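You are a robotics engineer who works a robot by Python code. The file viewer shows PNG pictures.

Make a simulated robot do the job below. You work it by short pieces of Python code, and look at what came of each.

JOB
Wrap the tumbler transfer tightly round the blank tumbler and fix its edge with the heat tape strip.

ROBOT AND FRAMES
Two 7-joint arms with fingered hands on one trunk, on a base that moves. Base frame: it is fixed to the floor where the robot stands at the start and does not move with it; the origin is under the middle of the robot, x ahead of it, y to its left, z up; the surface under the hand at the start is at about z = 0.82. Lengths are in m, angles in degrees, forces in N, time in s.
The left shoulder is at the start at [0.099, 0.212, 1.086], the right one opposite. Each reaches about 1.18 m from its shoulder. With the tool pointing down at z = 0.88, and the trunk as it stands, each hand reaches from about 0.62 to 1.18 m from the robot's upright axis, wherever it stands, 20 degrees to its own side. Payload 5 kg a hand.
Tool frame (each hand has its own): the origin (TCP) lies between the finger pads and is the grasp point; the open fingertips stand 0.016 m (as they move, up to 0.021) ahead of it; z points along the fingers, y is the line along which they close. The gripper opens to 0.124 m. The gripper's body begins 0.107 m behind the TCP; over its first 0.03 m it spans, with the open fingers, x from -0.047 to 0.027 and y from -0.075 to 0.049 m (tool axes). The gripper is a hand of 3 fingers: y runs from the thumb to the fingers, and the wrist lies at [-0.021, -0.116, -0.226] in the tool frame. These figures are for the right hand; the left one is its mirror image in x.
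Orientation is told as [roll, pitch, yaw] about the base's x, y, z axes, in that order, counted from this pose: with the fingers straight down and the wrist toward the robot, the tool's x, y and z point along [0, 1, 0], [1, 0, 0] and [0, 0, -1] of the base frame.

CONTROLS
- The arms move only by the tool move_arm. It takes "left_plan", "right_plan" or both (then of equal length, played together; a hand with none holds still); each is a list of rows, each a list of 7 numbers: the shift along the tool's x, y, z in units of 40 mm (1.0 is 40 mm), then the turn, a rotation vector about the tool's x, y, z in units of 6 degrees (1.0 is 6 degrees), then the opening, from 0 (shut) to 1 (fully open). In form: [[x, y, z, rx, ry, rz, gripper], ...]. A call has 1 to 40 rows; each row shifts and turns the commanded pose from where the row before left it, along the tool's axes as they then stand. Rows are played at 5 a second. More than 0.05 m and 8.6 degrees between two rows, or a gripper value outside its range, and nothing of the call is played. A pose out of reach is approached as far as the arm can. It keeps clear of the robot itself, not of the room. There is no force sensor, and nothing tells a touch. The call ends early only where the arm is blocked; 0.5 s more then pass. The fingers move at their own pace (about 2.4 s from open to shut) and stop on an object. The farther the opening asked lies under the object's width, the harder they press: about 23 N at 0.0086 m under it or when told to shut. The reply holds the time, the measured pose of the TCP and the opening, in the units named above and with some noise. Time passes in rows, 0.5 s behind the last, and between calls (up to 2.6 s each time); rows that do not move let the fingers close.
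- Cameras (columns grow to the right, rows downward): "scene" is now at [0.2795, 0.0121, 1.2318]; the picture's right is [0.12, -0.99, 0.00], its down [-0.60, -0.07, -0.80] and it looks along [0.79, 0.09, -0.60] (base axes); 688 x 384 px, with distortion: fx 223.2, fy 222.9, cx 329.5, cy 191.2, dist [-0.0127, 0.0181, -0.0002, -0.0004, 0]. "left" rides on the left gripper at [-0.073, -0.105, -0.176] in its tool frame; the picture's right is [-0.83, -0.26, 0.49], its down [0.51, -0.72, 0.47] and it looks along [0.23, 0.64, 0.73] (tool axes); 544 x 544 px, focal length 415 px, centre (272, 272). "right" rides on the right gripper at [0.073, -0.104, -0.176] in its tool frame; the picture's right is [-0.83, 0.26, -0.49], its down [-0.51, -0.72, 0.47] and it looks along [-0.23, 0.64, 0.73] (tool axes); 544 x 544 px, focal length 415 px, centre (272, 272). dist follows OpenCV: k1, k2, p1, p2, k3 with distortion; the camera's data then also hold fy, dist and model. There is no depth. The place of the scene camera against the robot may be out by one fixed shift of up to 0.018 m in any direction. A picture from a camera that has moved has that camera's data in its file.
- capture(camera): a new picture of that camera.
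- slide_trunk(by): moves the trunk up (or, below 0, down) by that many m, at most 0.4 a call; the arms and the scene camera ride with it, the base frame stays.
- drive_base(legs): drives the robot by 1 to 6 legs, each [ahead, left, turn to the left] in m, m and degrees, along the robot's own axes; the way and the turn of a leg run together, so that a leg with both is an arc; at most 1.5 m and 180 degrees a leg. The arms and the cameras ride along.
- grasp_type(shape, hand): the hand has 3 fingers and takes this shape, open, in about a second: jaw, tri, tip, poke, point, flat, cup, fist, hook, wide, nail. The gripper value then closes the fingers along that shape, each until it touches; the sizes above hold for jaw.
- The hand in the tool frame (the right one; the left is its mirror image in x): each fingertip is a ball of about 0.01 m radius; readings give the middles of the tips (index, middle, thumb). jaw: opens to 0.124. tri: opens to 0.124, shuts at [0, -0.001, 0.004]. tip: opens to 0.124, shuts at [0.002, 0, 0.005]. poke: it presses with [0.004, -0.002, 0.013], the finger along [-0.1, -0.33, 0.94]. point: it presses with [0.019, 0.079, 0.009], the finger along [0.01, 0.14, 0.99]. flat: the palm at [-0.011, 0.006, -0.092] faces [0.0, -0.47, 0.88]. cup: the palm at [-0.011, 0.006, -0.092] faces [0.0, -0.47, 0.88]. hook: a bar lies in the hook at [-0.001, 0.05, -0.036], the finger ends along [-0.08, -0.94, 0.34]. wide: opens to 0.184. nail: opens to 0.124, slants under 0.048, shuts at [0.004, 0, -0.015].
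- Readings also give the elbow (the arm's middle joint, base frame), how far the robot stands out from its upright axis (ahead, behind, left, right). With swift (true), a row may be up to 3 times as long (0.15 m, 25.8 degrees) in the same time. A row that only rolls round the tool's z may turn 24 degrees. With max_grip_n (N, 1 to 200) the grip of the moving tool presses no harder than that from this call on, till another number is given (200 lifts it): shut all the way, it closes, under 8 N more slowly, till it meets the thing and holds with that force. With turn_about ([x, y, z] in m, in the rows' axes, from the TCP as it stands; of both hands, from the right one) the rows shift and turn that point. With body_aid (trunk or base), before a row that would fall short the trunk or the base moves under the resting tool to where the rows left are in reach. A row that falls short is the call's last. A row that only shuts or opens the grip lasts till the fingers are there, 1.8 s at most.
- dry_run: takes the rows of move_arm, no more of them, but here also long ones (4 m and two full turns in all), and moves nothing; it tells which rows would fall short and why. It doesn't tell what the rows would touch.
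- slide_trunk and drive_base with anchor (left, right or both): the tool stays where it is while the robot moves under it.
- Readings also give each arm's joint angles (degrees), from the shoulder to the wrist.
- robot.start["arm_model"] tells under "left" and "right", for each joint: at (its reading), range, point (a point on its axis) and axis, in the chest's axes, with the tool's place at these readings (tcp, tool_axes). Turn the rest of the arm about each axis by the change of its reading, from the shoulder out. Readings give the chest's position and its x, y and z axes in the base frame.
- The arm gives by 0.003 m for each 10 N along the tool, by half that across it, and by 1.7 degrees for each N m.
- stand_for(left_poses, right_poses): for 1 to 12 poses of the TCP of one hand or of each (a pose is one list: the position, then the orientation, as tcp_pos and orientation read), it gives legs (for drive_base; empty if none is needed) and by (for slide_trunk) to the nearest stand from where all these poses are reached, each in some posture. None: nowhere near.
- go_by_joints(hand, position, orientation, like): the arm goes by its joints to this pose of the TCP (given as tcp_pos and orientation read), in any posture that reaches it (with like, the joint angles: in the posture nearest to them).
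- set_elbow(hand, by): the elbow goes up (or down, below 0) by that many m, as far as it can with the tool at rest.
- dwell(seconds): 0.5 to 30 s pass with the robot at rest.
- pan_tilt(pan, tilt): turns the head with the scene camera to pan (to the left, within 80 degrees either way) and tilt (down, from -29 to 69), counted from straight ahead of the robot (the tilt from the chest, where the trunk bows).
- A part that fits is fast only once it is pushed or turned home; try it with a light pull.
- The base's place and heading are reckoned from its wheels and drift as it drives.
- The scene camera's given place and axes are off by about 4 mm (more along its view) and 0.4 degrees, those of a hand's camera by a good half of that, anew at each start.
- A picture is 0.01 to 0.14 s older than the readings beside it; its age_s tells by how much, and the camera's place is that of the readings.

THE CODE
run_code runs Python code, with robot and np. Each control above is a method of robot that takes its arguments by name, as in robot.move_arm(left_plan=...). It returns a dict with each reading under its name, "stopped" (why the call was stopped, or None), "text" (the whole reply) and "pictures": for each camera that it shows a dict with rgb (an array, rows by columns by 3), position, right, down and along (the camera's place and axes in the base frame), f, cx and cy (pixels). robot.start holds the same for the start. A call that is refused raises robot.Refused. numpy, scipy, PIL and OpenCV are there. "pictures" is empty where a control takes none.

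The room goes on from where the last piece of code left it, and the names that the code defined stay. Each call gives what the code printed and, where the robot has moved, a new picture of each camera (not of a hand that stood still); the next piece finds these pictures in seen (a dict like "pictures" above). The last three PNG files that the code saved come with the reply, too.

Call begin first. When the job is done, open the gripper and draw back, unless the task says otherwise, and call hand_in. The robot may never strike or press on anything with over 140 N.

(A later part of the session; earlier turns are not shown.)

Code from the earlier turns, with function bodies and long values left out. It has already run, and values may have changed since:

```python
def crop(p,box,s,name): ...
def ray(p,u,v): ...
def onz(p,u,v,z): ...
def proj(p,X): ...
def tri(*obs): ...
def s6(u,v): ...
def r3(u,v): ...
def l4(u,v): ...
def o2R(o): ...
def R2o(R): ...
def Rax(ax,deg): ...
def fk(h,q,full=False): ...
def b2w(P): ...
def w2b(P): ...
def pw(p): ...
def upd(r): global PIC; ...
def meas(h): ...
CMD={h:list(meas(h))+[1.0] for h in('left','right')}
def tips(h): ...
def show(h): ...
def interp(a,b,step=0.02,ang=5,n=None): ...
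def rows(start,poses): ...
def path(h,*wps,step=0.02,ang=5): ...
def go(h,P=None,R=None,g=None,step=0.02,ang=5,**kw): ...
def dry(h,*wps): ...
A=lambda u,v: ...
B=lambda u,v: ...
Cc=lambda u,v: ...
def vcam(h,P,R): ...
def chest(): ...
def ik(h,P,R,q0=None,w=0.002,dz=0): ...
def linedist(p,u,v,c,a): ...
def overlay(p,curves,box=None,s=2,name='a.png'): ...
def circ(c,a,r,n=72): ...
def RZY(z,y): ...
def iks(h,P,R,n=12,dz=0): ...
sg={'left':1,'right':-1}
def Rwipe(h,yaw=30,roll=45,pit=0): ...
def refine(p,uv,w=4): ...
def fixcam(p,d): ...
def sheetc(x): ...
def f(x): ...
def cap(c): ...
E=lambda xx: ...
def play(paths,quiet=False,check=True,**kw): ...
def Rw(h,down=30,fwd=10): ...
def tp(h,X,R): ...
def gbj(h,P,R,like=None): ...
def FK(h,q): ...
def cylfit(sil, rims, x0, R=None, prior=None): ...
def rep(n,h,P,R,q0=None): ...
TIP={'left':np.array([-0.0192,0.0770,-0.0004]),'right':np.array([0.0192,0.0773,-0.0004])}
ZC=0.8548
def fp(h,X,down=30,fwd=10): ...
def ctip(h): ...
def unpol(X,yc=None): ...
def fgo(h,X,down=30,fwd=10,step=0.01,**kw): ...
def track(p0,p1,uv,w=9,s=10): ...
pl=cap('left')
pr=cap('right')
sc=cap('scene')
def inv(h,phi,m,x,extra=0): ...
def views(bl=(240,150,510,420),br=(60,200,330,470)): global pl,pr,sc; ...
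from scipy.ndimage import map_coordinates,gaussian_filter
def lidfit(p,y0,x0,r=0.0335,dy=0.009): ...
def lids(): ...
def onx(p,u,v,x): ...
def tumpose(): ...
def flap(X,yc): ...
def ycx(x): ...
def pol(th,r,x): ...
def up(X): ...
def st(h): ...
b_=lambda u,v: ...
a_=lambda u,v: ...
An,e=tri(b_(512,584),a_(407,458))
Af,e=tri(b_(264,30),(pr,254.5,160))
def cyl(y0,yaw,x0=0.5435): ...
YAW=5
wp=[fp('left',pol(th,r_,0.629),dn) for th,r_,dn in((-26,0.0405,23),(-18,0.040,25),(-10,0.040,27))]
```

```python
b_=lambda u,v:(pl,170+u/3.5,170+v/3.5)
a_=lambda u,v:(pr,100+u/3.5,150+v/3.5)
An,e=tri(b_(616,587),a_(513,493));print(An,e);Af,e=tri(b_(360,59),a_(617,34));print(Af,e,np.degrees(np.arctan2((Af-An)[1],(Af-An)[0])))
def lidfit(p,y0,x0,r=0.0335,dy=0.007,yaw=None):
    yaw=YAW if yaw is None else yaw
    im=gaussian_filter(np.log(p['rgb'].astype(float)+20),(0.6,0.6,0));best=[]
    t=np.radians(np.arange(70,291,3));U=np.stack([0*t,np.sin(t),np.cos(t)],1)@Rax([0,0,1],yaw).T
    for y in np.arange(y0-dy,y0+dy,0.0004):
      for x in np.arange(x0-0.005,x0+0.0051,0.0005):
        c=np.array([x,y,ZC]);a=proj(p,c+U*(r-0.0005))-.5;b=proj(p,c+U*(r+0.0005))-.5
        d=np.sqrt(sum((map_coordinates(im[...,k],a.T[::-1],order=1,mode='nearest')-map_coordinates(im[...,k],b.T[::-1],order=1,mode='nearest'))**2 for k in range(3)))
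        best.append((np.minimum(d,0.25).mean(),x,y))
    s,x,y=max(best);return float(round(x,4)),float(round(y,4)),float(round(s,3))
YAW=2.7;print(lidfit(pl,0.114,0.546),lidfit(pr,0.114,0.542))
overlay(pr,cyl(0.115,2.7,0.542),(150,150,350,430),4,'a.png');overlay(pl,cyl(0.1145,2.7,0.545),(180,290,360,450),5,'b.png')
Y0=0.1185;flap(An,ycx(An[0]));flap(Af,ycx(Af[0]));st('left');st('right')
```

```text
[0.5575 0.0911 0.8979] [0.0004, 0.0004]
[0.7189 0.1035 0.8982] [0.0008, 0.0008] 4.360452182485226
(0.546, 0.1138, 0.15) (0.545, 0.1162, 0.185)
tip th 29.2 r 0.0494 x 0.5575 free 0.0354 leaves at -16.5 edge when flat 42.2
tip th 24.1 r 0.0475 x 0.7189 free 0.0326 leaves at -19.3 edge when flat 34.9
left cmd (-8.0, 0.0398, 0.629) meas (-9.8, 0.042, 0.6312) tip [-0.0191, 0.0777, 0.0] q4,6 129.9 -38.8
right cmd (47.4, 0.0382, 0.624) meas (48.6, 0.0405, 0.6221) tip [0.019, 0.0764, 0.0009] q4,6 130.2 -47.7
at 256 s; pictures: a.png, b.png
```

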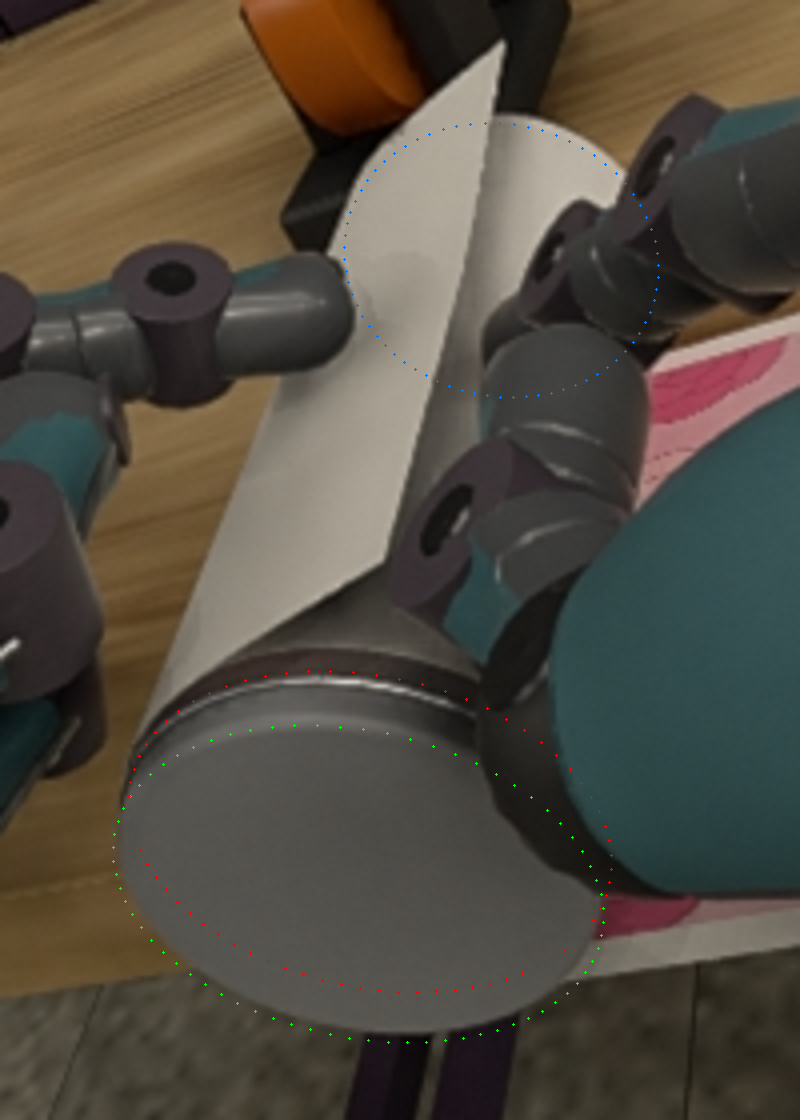

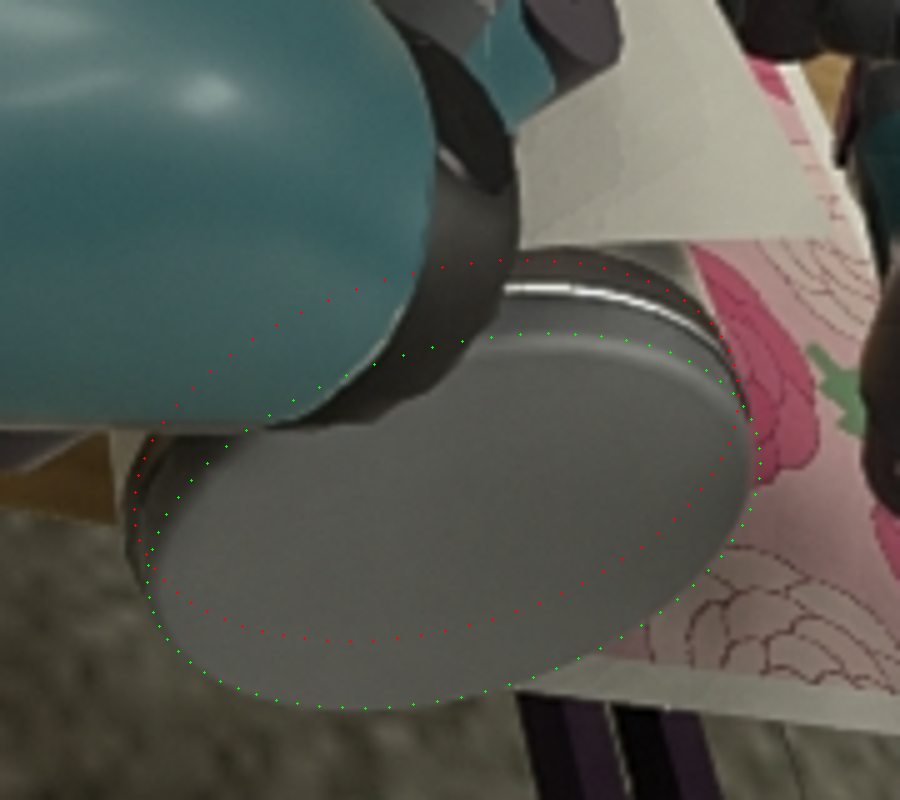

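```python
Y0=0.119;YAW=3
wp=[fp('left',pol(th,r_,x),dn) for th,r_,x,dn in((-6,0.040,0.626,27),(-2.5,0.040,0.623,27))]
play({'left':path('left',*wp,step=0.0015,ang=4)},quiet=True);st('left');st('right')
views((170,170,440,440),(100,150,370,420));print(lidfit(pl,0.114,0.546),lidfit(pr,0.115,0.543))
crop(pl,(330,380,430,460),8,'a.png')
```

```text
left cmd (-2.5, 0.04, 0.623) meas (-6.7, 0.0426, 0.6243) tip [-0.0195, 0.0773, -0.0007] q4,6 130.7 -39.6
right cmd (47.9, 0.0385, 0.624) meas (48.8, 0.0413, 0.6223) tip [0.019, 0.0764, 0.0009] q4,6 130.2 -47.7
(0.5475, 0.1154, 0.144) (0.5455, 0.1172, 0.174)
at 259 s; pictures: scene, left, b.png, c.png, a.png
```

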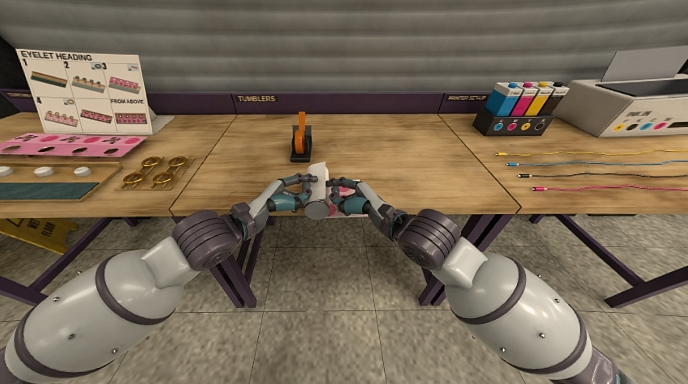

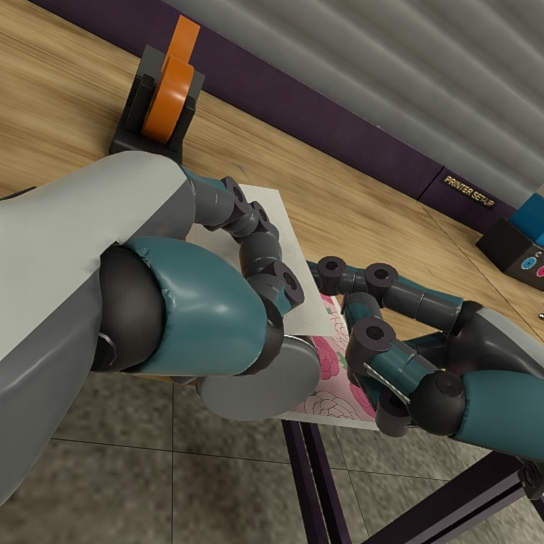

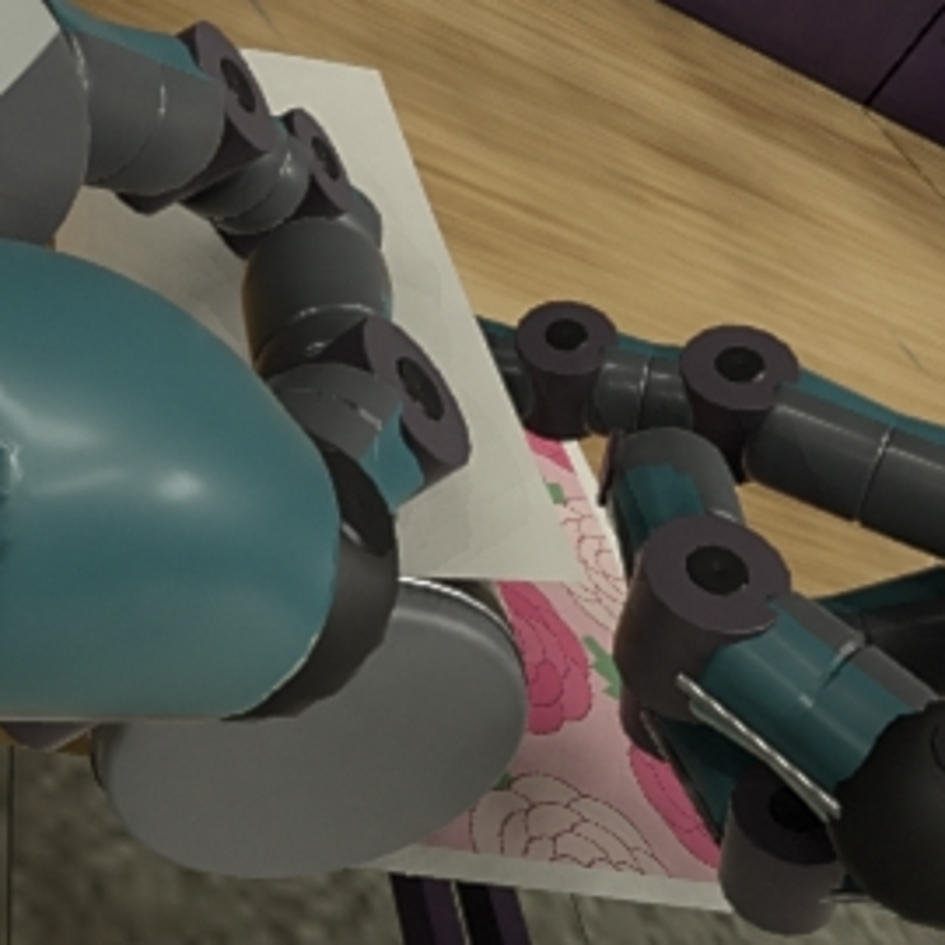

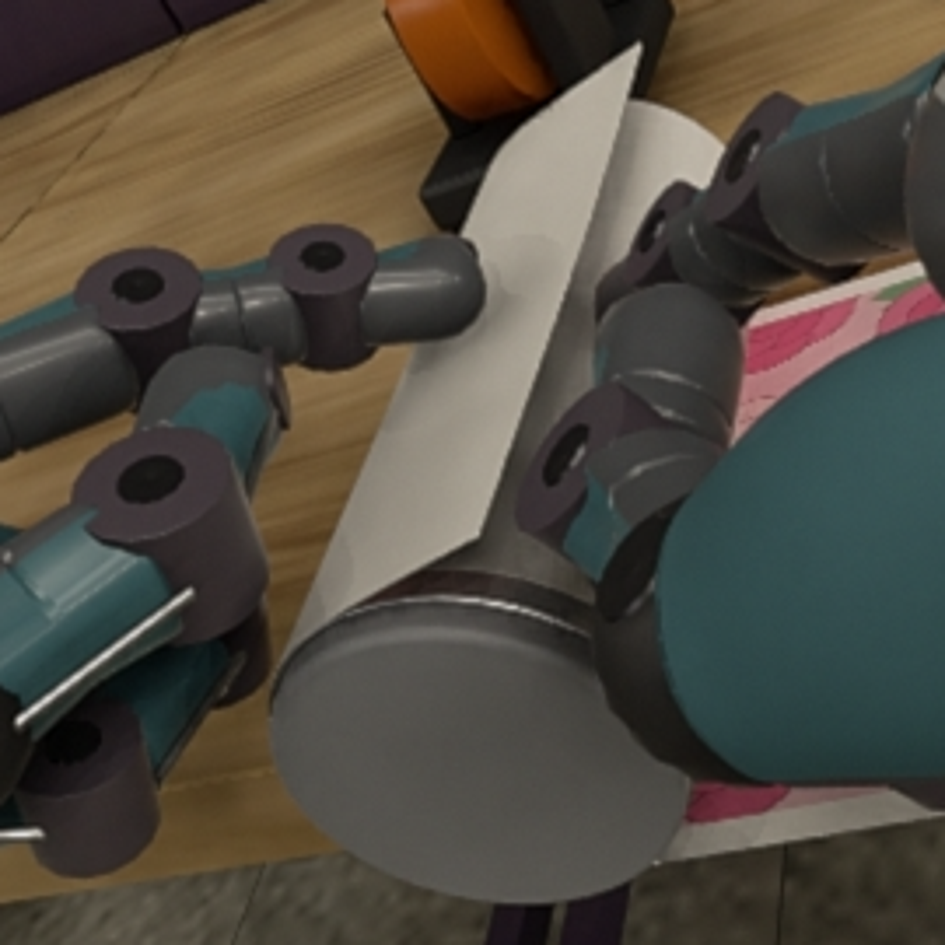

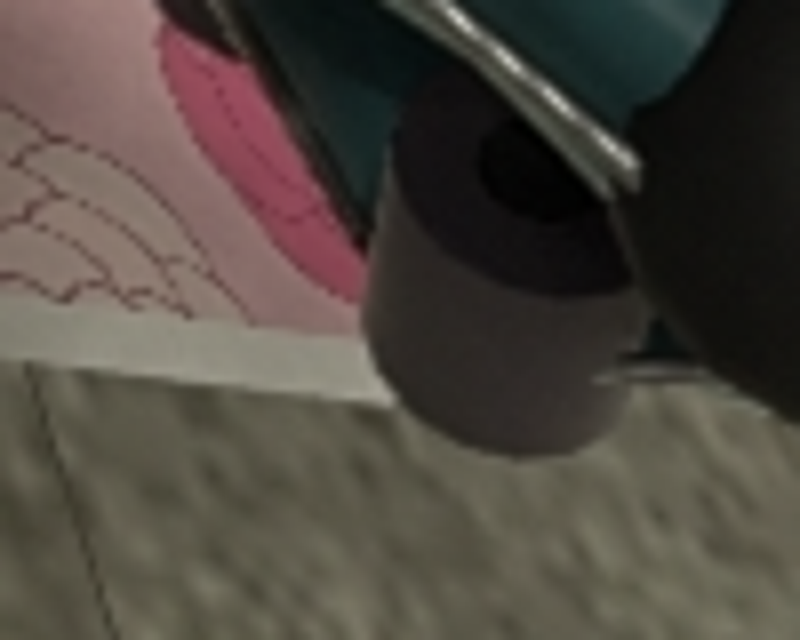

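```python
An,e=tri(b_(582,583),a_(479,540));print(An,e);Af,e=tri(b_(379,70),a_(641,42));print(Af,e,np.degrees(np.arctan2((Af-An)[1],(Af-An)[0])))
Y0=0.119;YAW=2;flap(An,ycx(An[0]));flap(Af,ycx(Af[0]))
print('B edge',onz(*b_(578,440),.8207),onz(*b_(720,910),.8207),onz(*b_(420,873),.8207),onz(*a_(945,805),.8207),onz(*a_(700,853),.8207))
RB=0.009;RE=0.0338
def inv(h,phi,m,x,extra=0):
    ph=np.radians(phi);l=m-RE*ph
    u=(RE+RB+extra)*np.sin(ph)+l*np.cos(ph);w=-(RE+RB+extra)*np.cos(ph)+l*np.sin(ph)
    return np.array([x,ycx(x)+sg[h]*u,ZC+w])
h='right'
W=[fp(h,pol(52,0.048,0.624),31),fp(h,pol(60,0.065,0.615),29),fp(h,[0.595,0.03,0.885],24),fp(h,[0.57,-0.005,0.875],20),fp(h,[0.548,-0.04,0.855],16),fp(h,[0.54,-0.05,0.825],13),fp(h,[0.545,-0.04,0.798],12),fp(h,[0.558,-0.015,0.797],12),fp(h,[0.569,0.012,0.797],12),fp(h,[0.570,0.016,0.800],12)]
W+=[fp(h,inv(h,ph,m,x),dn) for ph,m,x,dn in((0,0.099,0.570,12),(9,0.096,0.570,13),(19,0.092,0.571,14),(30,0.087,0.578,16),(42,0.081,0.592,18),(54,0.075,0.606,20),(66,0.069,0.617,22),(78,0.064,0.622,24),(90,0.060,0.623,26))]+[fp(h,pol(80,0.0455,0.623),27)]
for w in W: print(up(w[0]+w[1]@TIP[h]),(w[0]+w[1]@TIP[h]).round(3))
rw=np.array(rows(CMD[h],W));print(np.linalg.norm(rw[:,:3],axis=1).round(2)*40,np.linalg.norm(rw[:,3:6],axis=1).round(2)*6)
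print(robot.dry_run(right_plan=rw.tolist())['text'])
```

```text
[0.5504 0.0952 0.8971] [0.0012, 0.0012]
[0.711  0.0966 0.8973] [0.0016, 0.0016] 0.4858076477005343
tip th 26.5 r 0.0473 x 0.5504 free 0.0324 leaves at -16.7 edge when flat 37.1
tip th 30.8 r 0.0495 x 0.711 free 0.0355 leaves at -15.0 edge when flat 43.9
B edge [ 0.7098 -0.0163  0.8207] [0.5573 0.0025 0.8207] [0.5543 0.0764 0.8207] [0.554  0.0536 0.8207] [0.5513 0.0947 0.8207]
(52.0, 0.048, 0.624) [0.624 0.081 0.884]
(60.0, 0.065, 0.615) [0.615 0.062 0.887]
(71.0, 0.0929, 0.595) [0.595 0.03  0.885]
(80.6, 0.1237, 0.57) [ 0.57  -0.005  0.875]
(89.9, 0.1562, 0.548) [ 0.548 -0.04   0.855]
(100.2, 0.1686, 0.54) [ 0.54  -0.05   0.825]
(110.0, 0.1661, 0.545) [ 0.545 -0.04   0.798]
(113.7, 0.1437, 0.558) [ 0.558 -0.015  0.797]
(118.8, 0.1198, 0.569) [0.569 0.012 0.797]
(118.5, 0.1149, 0.57) [0.57  0.016 0.8  ]
(113.4, 0.1079, 0.57) [0.57  0.018 0.812]
(106.3, 0.1003, 0.57) [0.57  0.021 0.827]
(98.9, 0.0914, 0.571) [0.571 0.027 0.841]
(91.7, 0.0815, 0.578) [0.578 0.036 0.852]
(85.3, 0.0707, 0.592) [0.592 0.047 0.861]
(80.8, 0.0608, 0.606) [0.606 0.058 0.865]
(78.9, 0.0523, 0.617) [0.617 0.067 0.865]
(79.2, 0.0464, 0.622) [0.622 0.073 0.863]
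(80.8, 0.0434, 0.623) [0.623 0.076 0.862]
(80.0, 0.0455, 0.623) [0.623 0.074 0.863]
[ 9.6 20.4 36.4 42.8 44.4 32.  29.2 28.  29.2  5.2 12.  14.8 14.8 16.  19.2 17.6 13.6  7.2  2.8  2.4] [1.02 1.98 4.98 4.02 4.02 3.   1.02 0.   0.   0.   0.   1.02 1.02 1.98 1.98 1.98 1.98 1.98 1.98 1.02]
every row is in reach
right fingertips at the last pose, as now bent (base frame): [[0.635, 0.195, 0.863], [0.524, 0.167, 0.858], [0.586, 0.19, 0.879]]
at 259 s; pictures: scene
```

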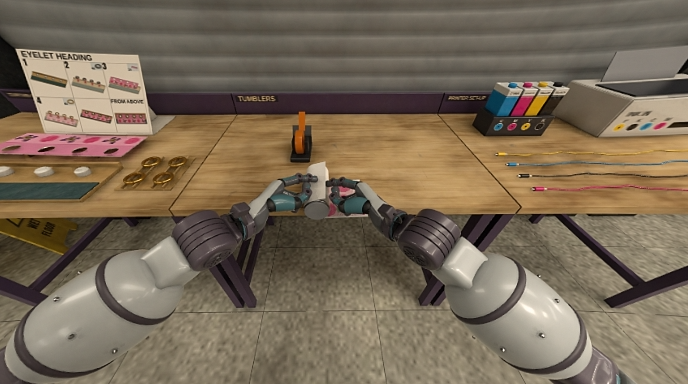

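```python
W=W[:-2]+[fp(h,pol(80,0.0445,0.623),26)]
play({'right':W},quiet=True,check=False);st('left');st('right')
views((170,130,440,440),(100,130,370,440));print(lidfit(pl,0.114,0.546),lidfit(pr,0.115,0.543))
```

```text
left cmd (-2.4, 0.04, 0.623) meas (-3.4, 0.0413, 0.6243) tip [-0.0194, 0.077, 0.0002] q4,6 130.7 -39.6
right cmd (80.0, 0.0445, 0.623) meas (81.3, 0.0454, 0.62) tip [0.019, 0.0764, 0.0009] q4,6 128.0 -39.1
(0.547, 0.1122, 0.19) (0.5445, 0.1152, 0.204)
at 263 s; pictures: scene, right, left, a.png, b.png, c.png
```

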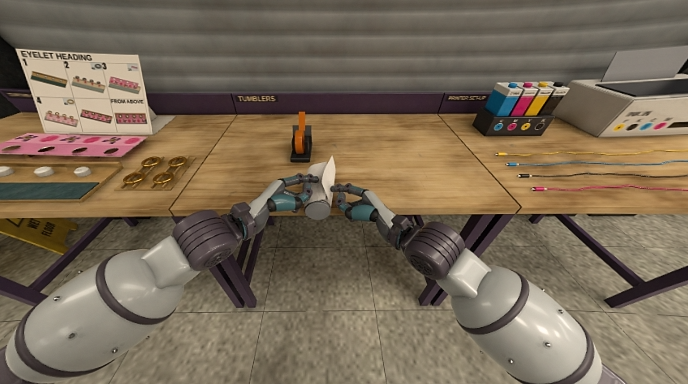

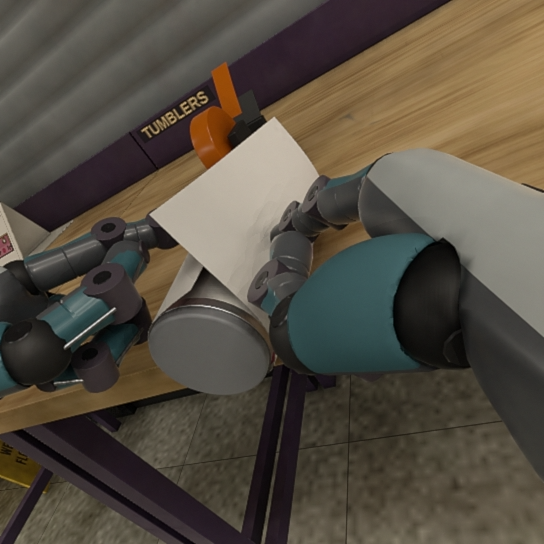

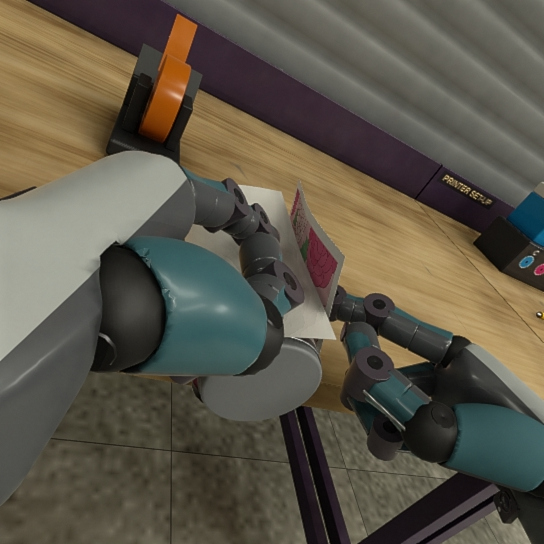

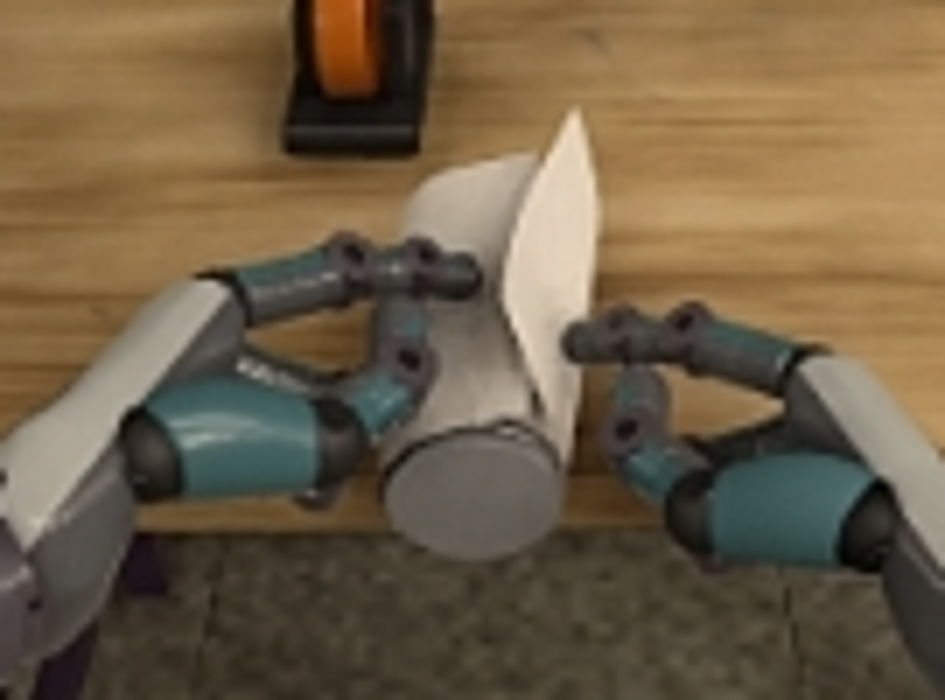

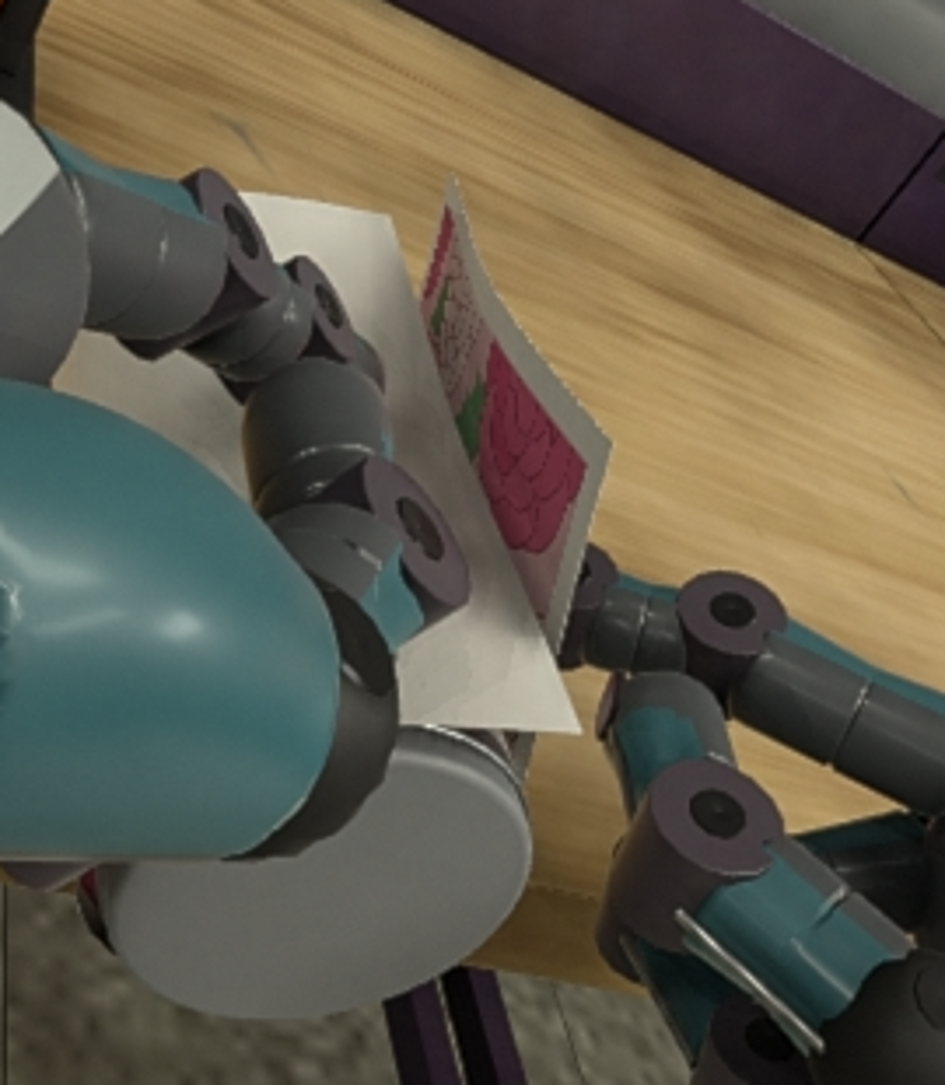

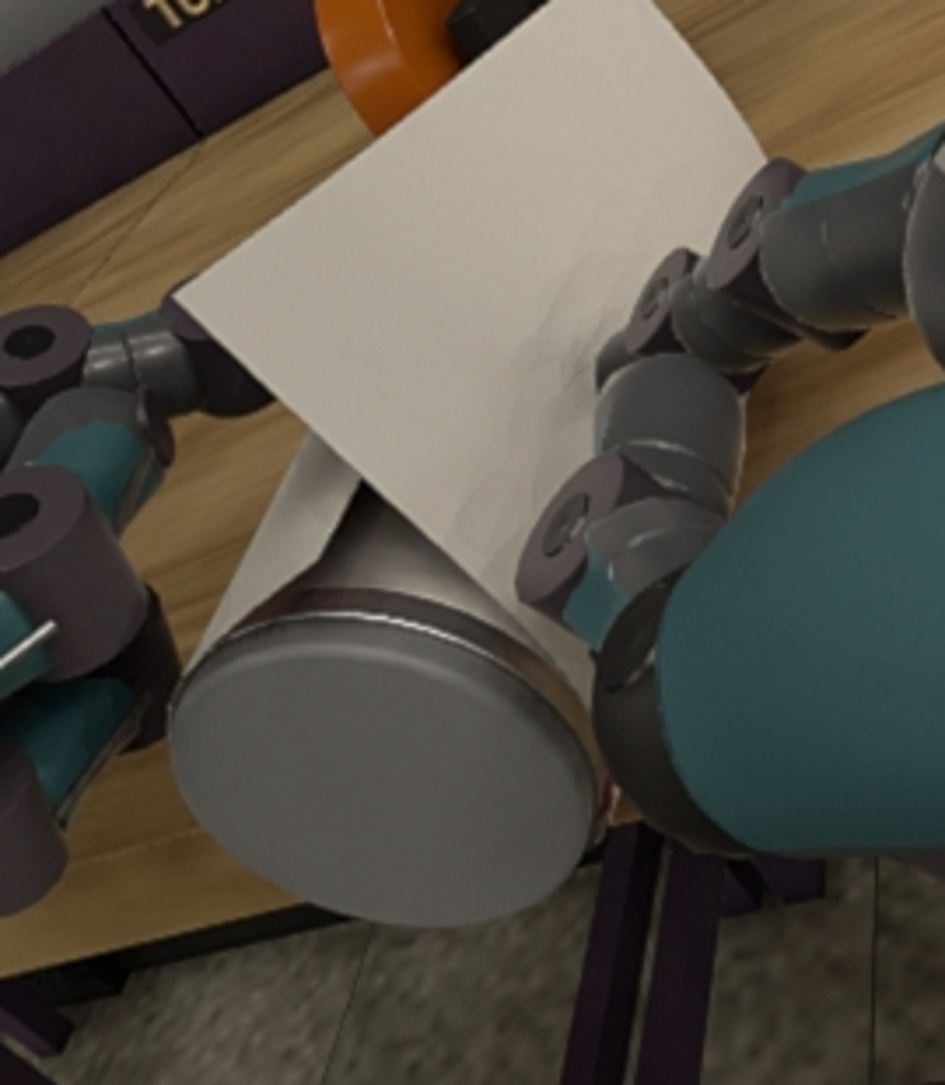

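```python
b_=lambda u,v:(pl,170+u/3.5,130+v/3.5)
a_=lambda u,v:(pr,100+u/3.5,130+v/3.5)
Y0=0.1162;YAW=1.5
An,e=tri(b_(582,735),a_(321,560));print('An',An,e);flap(An,ycx(An[0]))
Bn,e=tri(b_(612,444),a_(172,295));print('Bn',Bn,e,up(Bn))
Bf,e=tri(b_(453,174),(pr,275.5,116.5));print('Bf',Bf,e,up(Bf))
Af=onx(*b_(390,215),0.712);print(Af,up(Af))
def profile(p,pts,x): return np.array([onx(p,u,v,x) for _,u,v in pts])
Q=profile(pr,[a_(172,295),a_(320,436),a_(440,548),a_(520,622),a_(592,705),a_(612,770),a_(604,830)],0.552)
print([up(q)[:2] for q in Q]);print((Q[:,1:]-[ycx(0.552),ZC]))
st('left');st('right')
```

```text
An [0.5475 0.0936 0.8975] [0.0009, 0.0009]
tip th 25.7 r 0.0474 x 0.5475 free 0.0332 leaves at -18.8 edge when flat 37.5
Bn [0.5717 0.1035 0.932 ] [0.0007, 0.0007] (8.3, 0.078, 0.5717)
Bf [0.7272 0.0741 0.9083] [0.0009, 0.0009] (39.9, 0.0697, 0.7272)
[0.712  0.0897 0.8989] (33.1, 0.0527, 0.712)
[(18.0, 0.0864), (28.1, 0.0642), (44.8, 0.0479), (64.0, 0.0404), (91.6, 0.0369), (114.9, 0.0352), (139.9, 0.0356)]
[[-0.0267  0.0822]
 [-0.0302  0.0567]
 [-0.0337  0.034 ]
 [-0.0363  0.0177]
 [-0.0369 -0.001 ]
 [-0.032  -0.0148]
 [-0.0229 -0.0272]]
left cmd (-6.3, 0.0402, 0.623) meas (-7.2, 0.0415, 0.6243) tip [-0.0194, 0.077, 0.0002] q4,6 130.7 -39.6
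right cmd (79.3, 0.0418, 0.623) meas (80.7, 0.0427, 0.62) tip [0.019, 0.0764, 0.0009] q4,6 128.0 -39.1
at 263 s; pictures: none, as the robot has not moved
```

```python
def curve3(pa,A,pb,B):
    A=np.array([a[1:] for a in A]);B=np.array([b[1:] for b in B]);t=np.linspace(0,len(B)-1,300);Bi=np.stack([np.interp(t,range(len(B)),B[:,k]) for k in(0,1)],1);out=[]
    for u,v in A:
        r_=[tri((pa,u,v),(pb,*b)) for b in Bi];i=int(np.argmin([x[1][0] for x in r_]));out.append(r_[i][0])
    return np.array(out)
Q=curve3(pr,[a_(172,295),a_(320,436),a_(440,548),a_(520,622),a_(592,705)],pl,[b_(612,444),b_(555,655),b_(533,735),b_(520,800)]);print([up(q) for q in Q])
wp=[fp('right',pol(th,r_,x),dn) for th,r_,x,dn in((79,0.041,0.621,26),(78,0.041,0.608,26))]
play({'right':path('right',*wp,step=0.002,ang=4)},quiet=True);st('left');st('right')
views((170,130,440,440),(100,100,370,410));print(lidfit(pl,0.114,0.546),lidfit(pr,0.115,0.543))
```

```text
[(8.5, 0.0774, 0.5711), (21.4, 0.0538, 0.5657), (43.6, 0.0387, 0.5614), (65.5, 0.0351, 0.5595), (82.6, 0.0367, 0.5594)]
left cmd (-6.3, 0.0402, 0.623) meas (-7.8, 0.0417, 0.6243) tip [-0.0194, 0.077, 0.0002] q4,6 130.7 -39.6
right cmd (78.0, 0.041, 0.608) meas (76.8, 0.0436, 0.6071) tip [0.0186, 0.0776, 0.0] q4,6 129.8 -39.7
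(0.5475, 0.1138, 0.173) (0.546, 0.1152, 0.186)
at 266 s; pictures: scene, right, a.png, b.png, c.png
```

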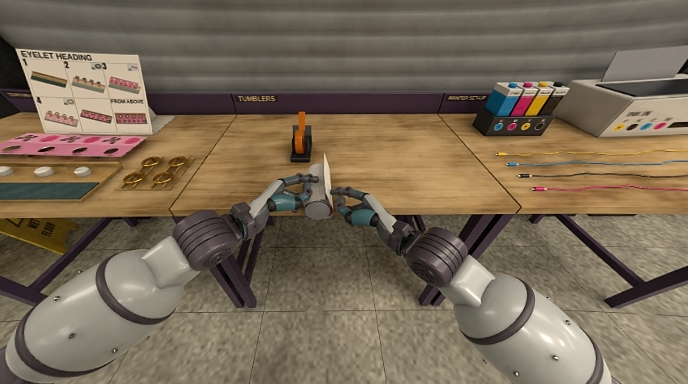

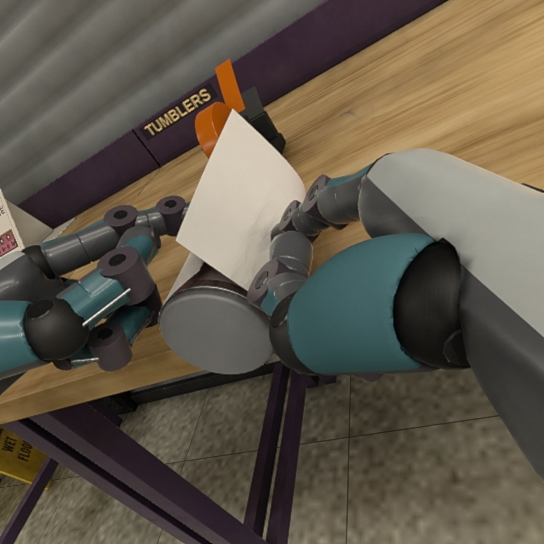

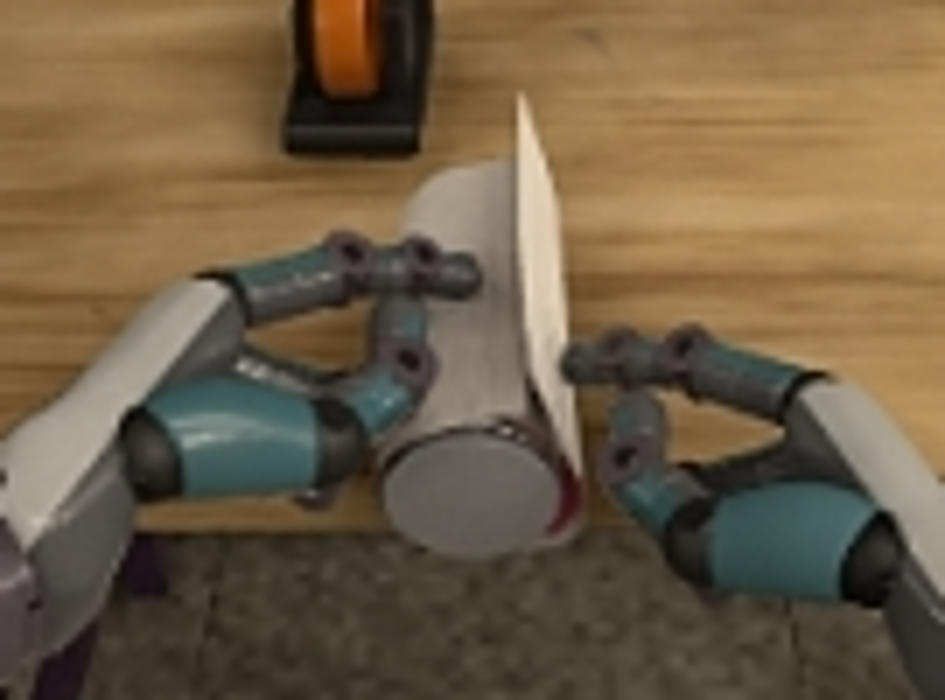

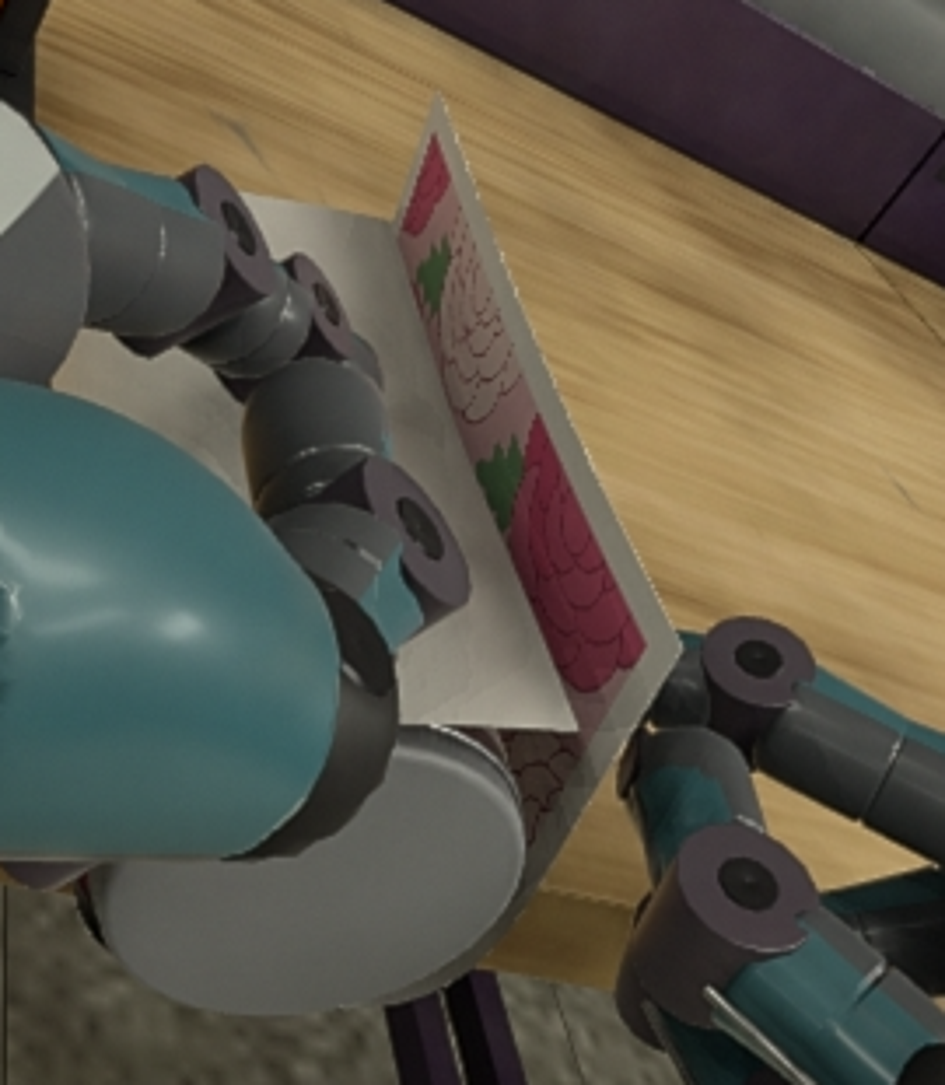

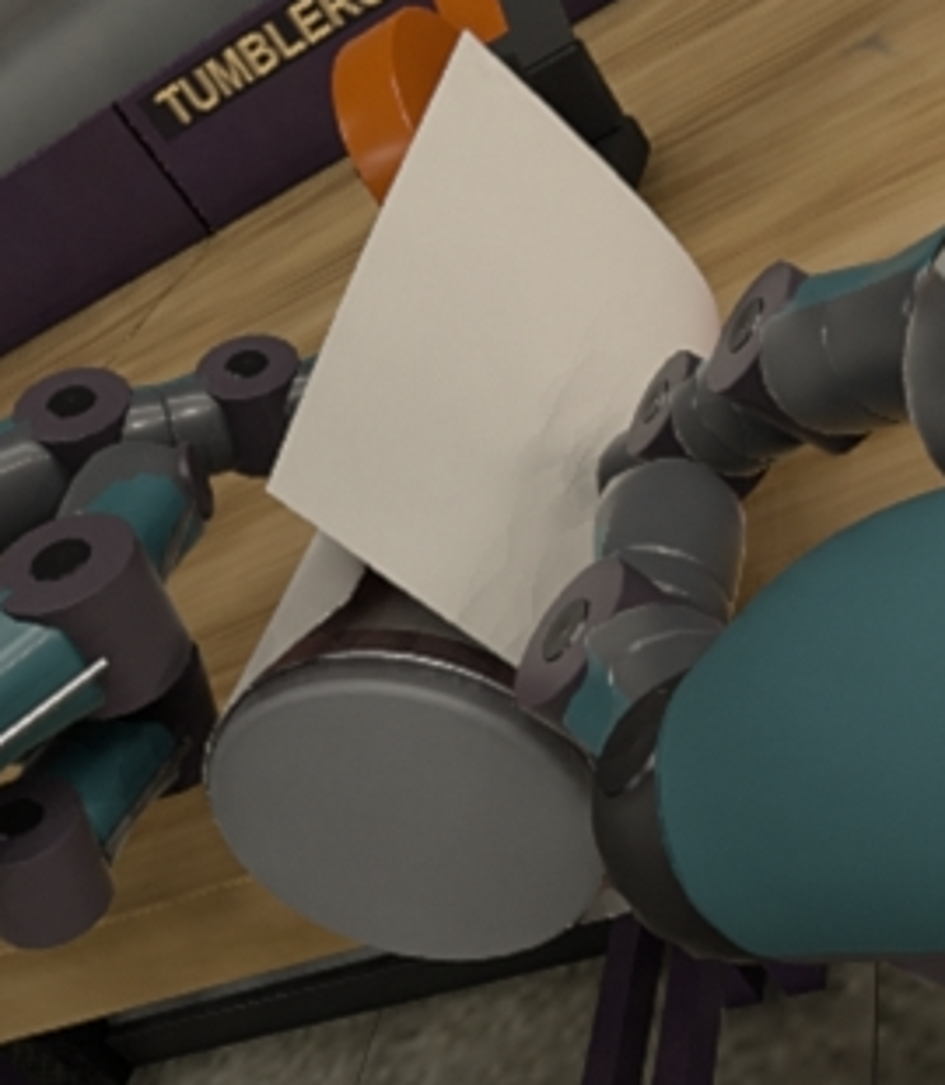

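```python
b_=lambda u,v:(pl,170+u/3.5,130+v/3.5)
a_=lambda u,v:(pr,100+u/3.5,100+v/3.5)
Y0=0.1165
Bn,e=tri(b_(684,648),a_(266,490));print('Bn',Bn,e,up(Bn))
Bf,e=tri(b_(439,88),a_(466,28));print('Bf',Bf,e,up(Bf))
An=onx(*b_(578,731),0.5505);Af=onx(*b_(393,220),0.712);print(up(An),up(Af))
Q=profile(pl,[b_(684,648),b_(620,750),b_(560,850),b_(520,915),b_(470,970),b_(400,1003)],0.547);print([up(q)[:2] for q in Q])
```

```text
Bn [0.5465 0.0909 0.9185] [0.001, 0.001] (20.3, 0.0679, 0.5465)
Bf [0.7087 0.0971 0.9301] [0.0015, 0.0015] (16.0, 0.0783, 0.7087)
(27.7, 0.0476, 0.5505) (34.8, 0.0529, 0.712)
[(20.1, 0.0688), (32.2, 0.0516), (57.2, 0.0383), (83.0, 0.0357), (107.8, 0.0372), (129.1, 0.0365)]
at 266 s; pictures: none, as the robot has not moved
```

```python
wp=[fp('right',pol(th,r_,x),dn) for th,r_,x,dn in((68,0.0432,0.611,27),(58,0.0462,0.615,28),(50,0.0505,0.618,29),(44,0.0555,0.620,30))]
play({'right':path('right',*wp,step=0.003,ang=4)},quiet=True);st('left');st('right')
views((200,130,440,440),(100,100,340,410));print(lidfit(pl,0.114,0.546),lidfit(pr,0.115,0.543))
```

```text
left cmd (-5.9, 0.0402, 0.623) meas (-6.9, 0.0414, 0.6239) tip [-0.0194, 0.077, 0.0002] q4,6 130.8 -39.6
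right cmd (44.0, 0.0555, 0.62) meas (44.9, 0.0575, 0.6193) tip [0.0179, 0.0768, -0.0003] q4,6 131.2 -47.2
(0.5465, 0.1154, 0.152) (0.545, 0.1164, 0.195)
at 271 s; pictures: scene, right, left, a.png, b.png, c.png
```

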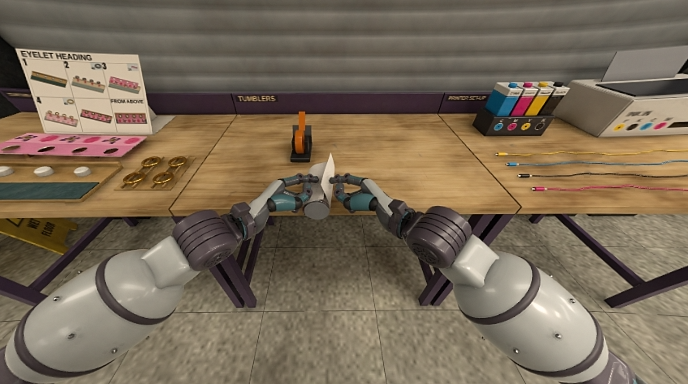

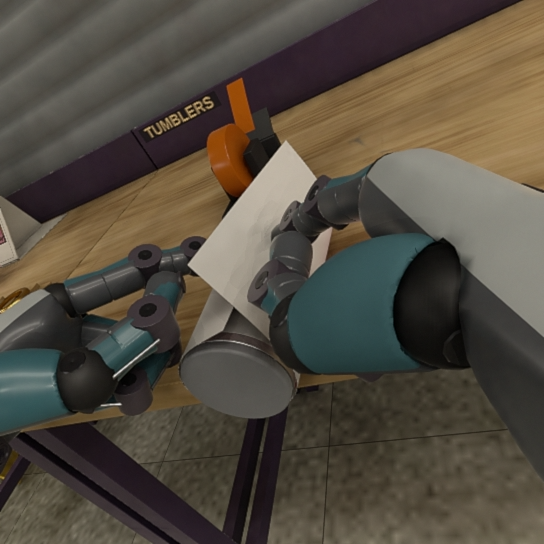

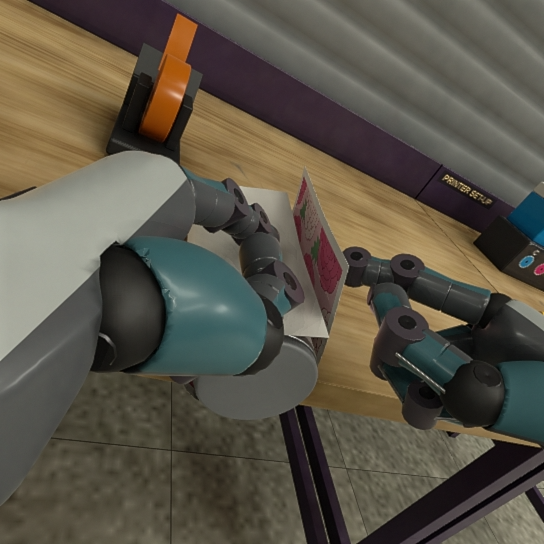

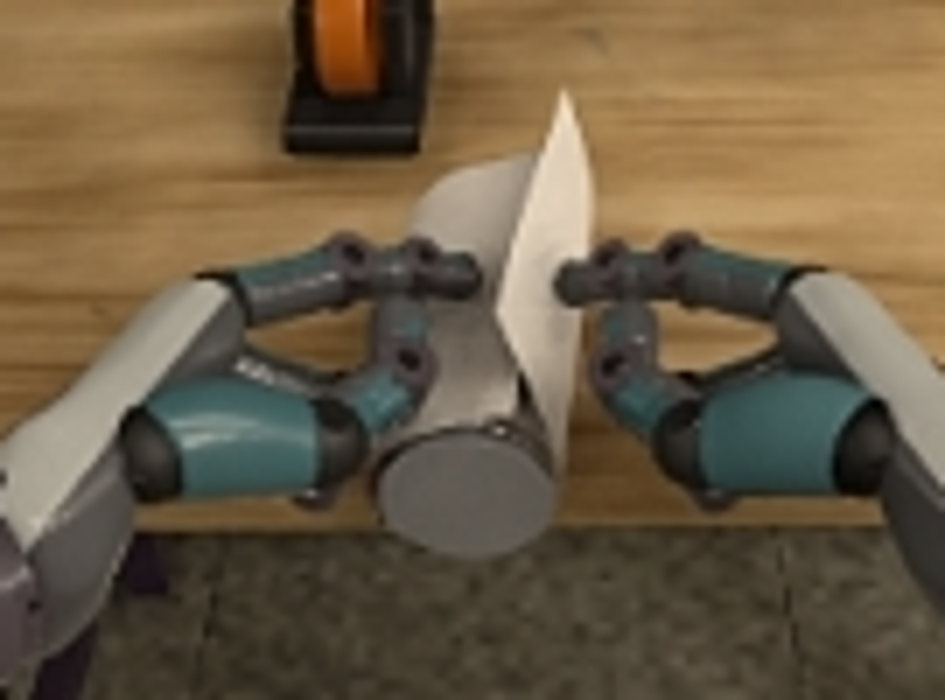

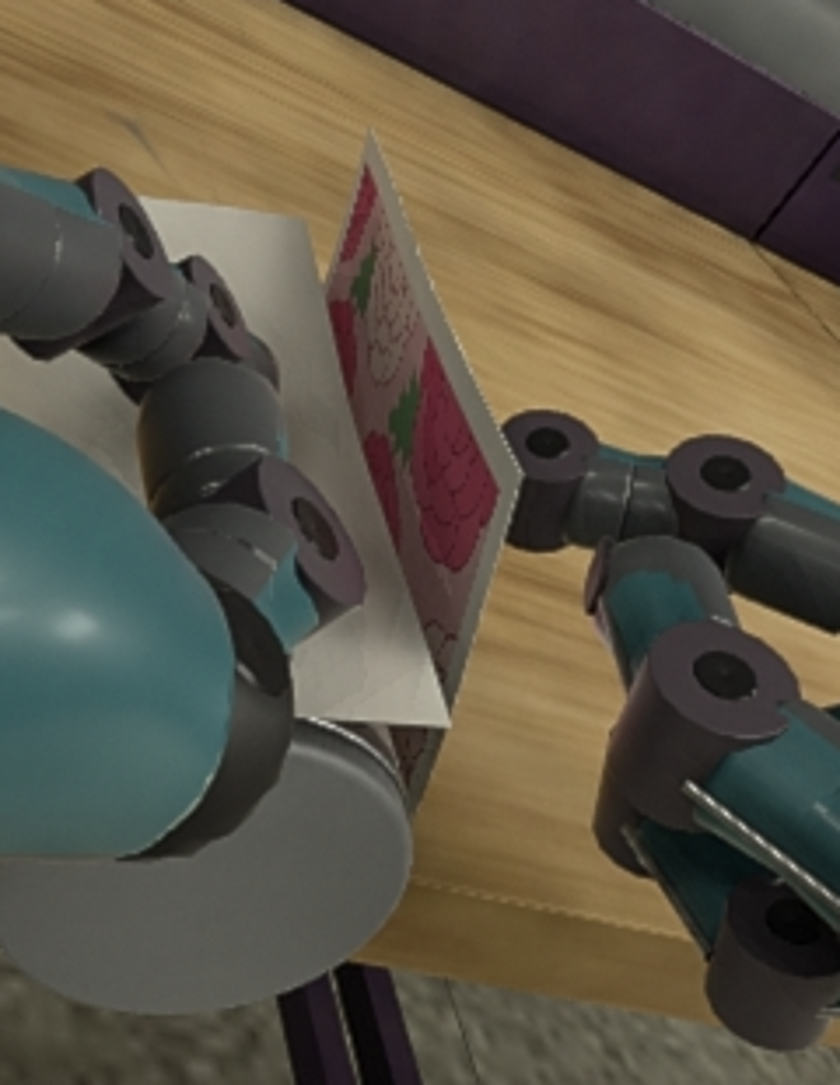

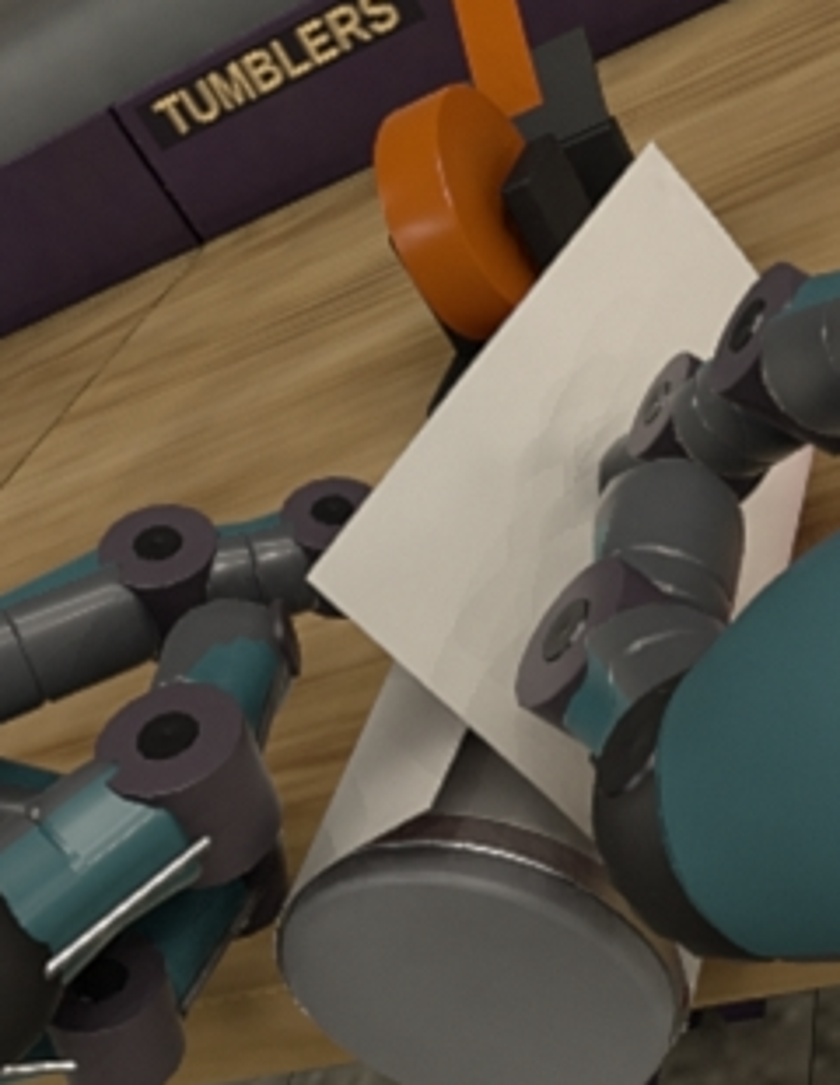

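```python
b_=lambda u,v:(pl,200+u/3.5,130+v/3.5)
a_=lambda u,v:(pr,100+u/3.5,100+v/3.5)
Y0=0.1155;YAW=-0.5
Bn,e=tri(b_(523,476),a_(306,578));print('Bn',Bn,e,up(Bn))
Bf,e=tri(b_(371,127),a_(653,141));print('Bf',Bf,e,up(Bf))
An,e=tri(b_(450,727),a_(432,808));print('An',An,e,up(An));print(up(onx(*b_(305,217),An[0]+0.161)))
fgo('right',ctip('right')+[-0.010,0.001,0],30,step=0.002);st('right');st('left')
views((200,130,440,440),(100,100,340,430));print(lidfit(pl,0.114,0.546),lidfit(pr,0.115,0.543))
```

```text
Bn [0.5616 0.1049 0.9323] [0.0013, 0.0013] (8.2, 0.0783, 0.5616)
Bf [0.7183 0.0792 0.9223] [0.0019, 0.0019] (27.7, 0.0763, 0.7183)
An [0.546  0.0993 0.8982] [0.0012, 0.0012] (21.2, 0.0465, 0.546)
(30.4, 0.0547, 0.707)
right cmd (42.7, 0.0544, 0.61) meas (43.3, 0.0563, 0.6092) tip [0.0179, 0.0768, -0.0003] q4,6 132.5 -47.6
left cmd (-7.1, 0.0403, 0.623) meas (-9.1, 0.0413, 0.6245) tip [-0.0189, 0.0776, -0.0002] q4,6 130.8 -39.6
(0.5475, 0.1154, 0.163) (0.545, 0.116, 0.16)
at 273 s; pictures: scene, right, a.png, b.png, c.png
```

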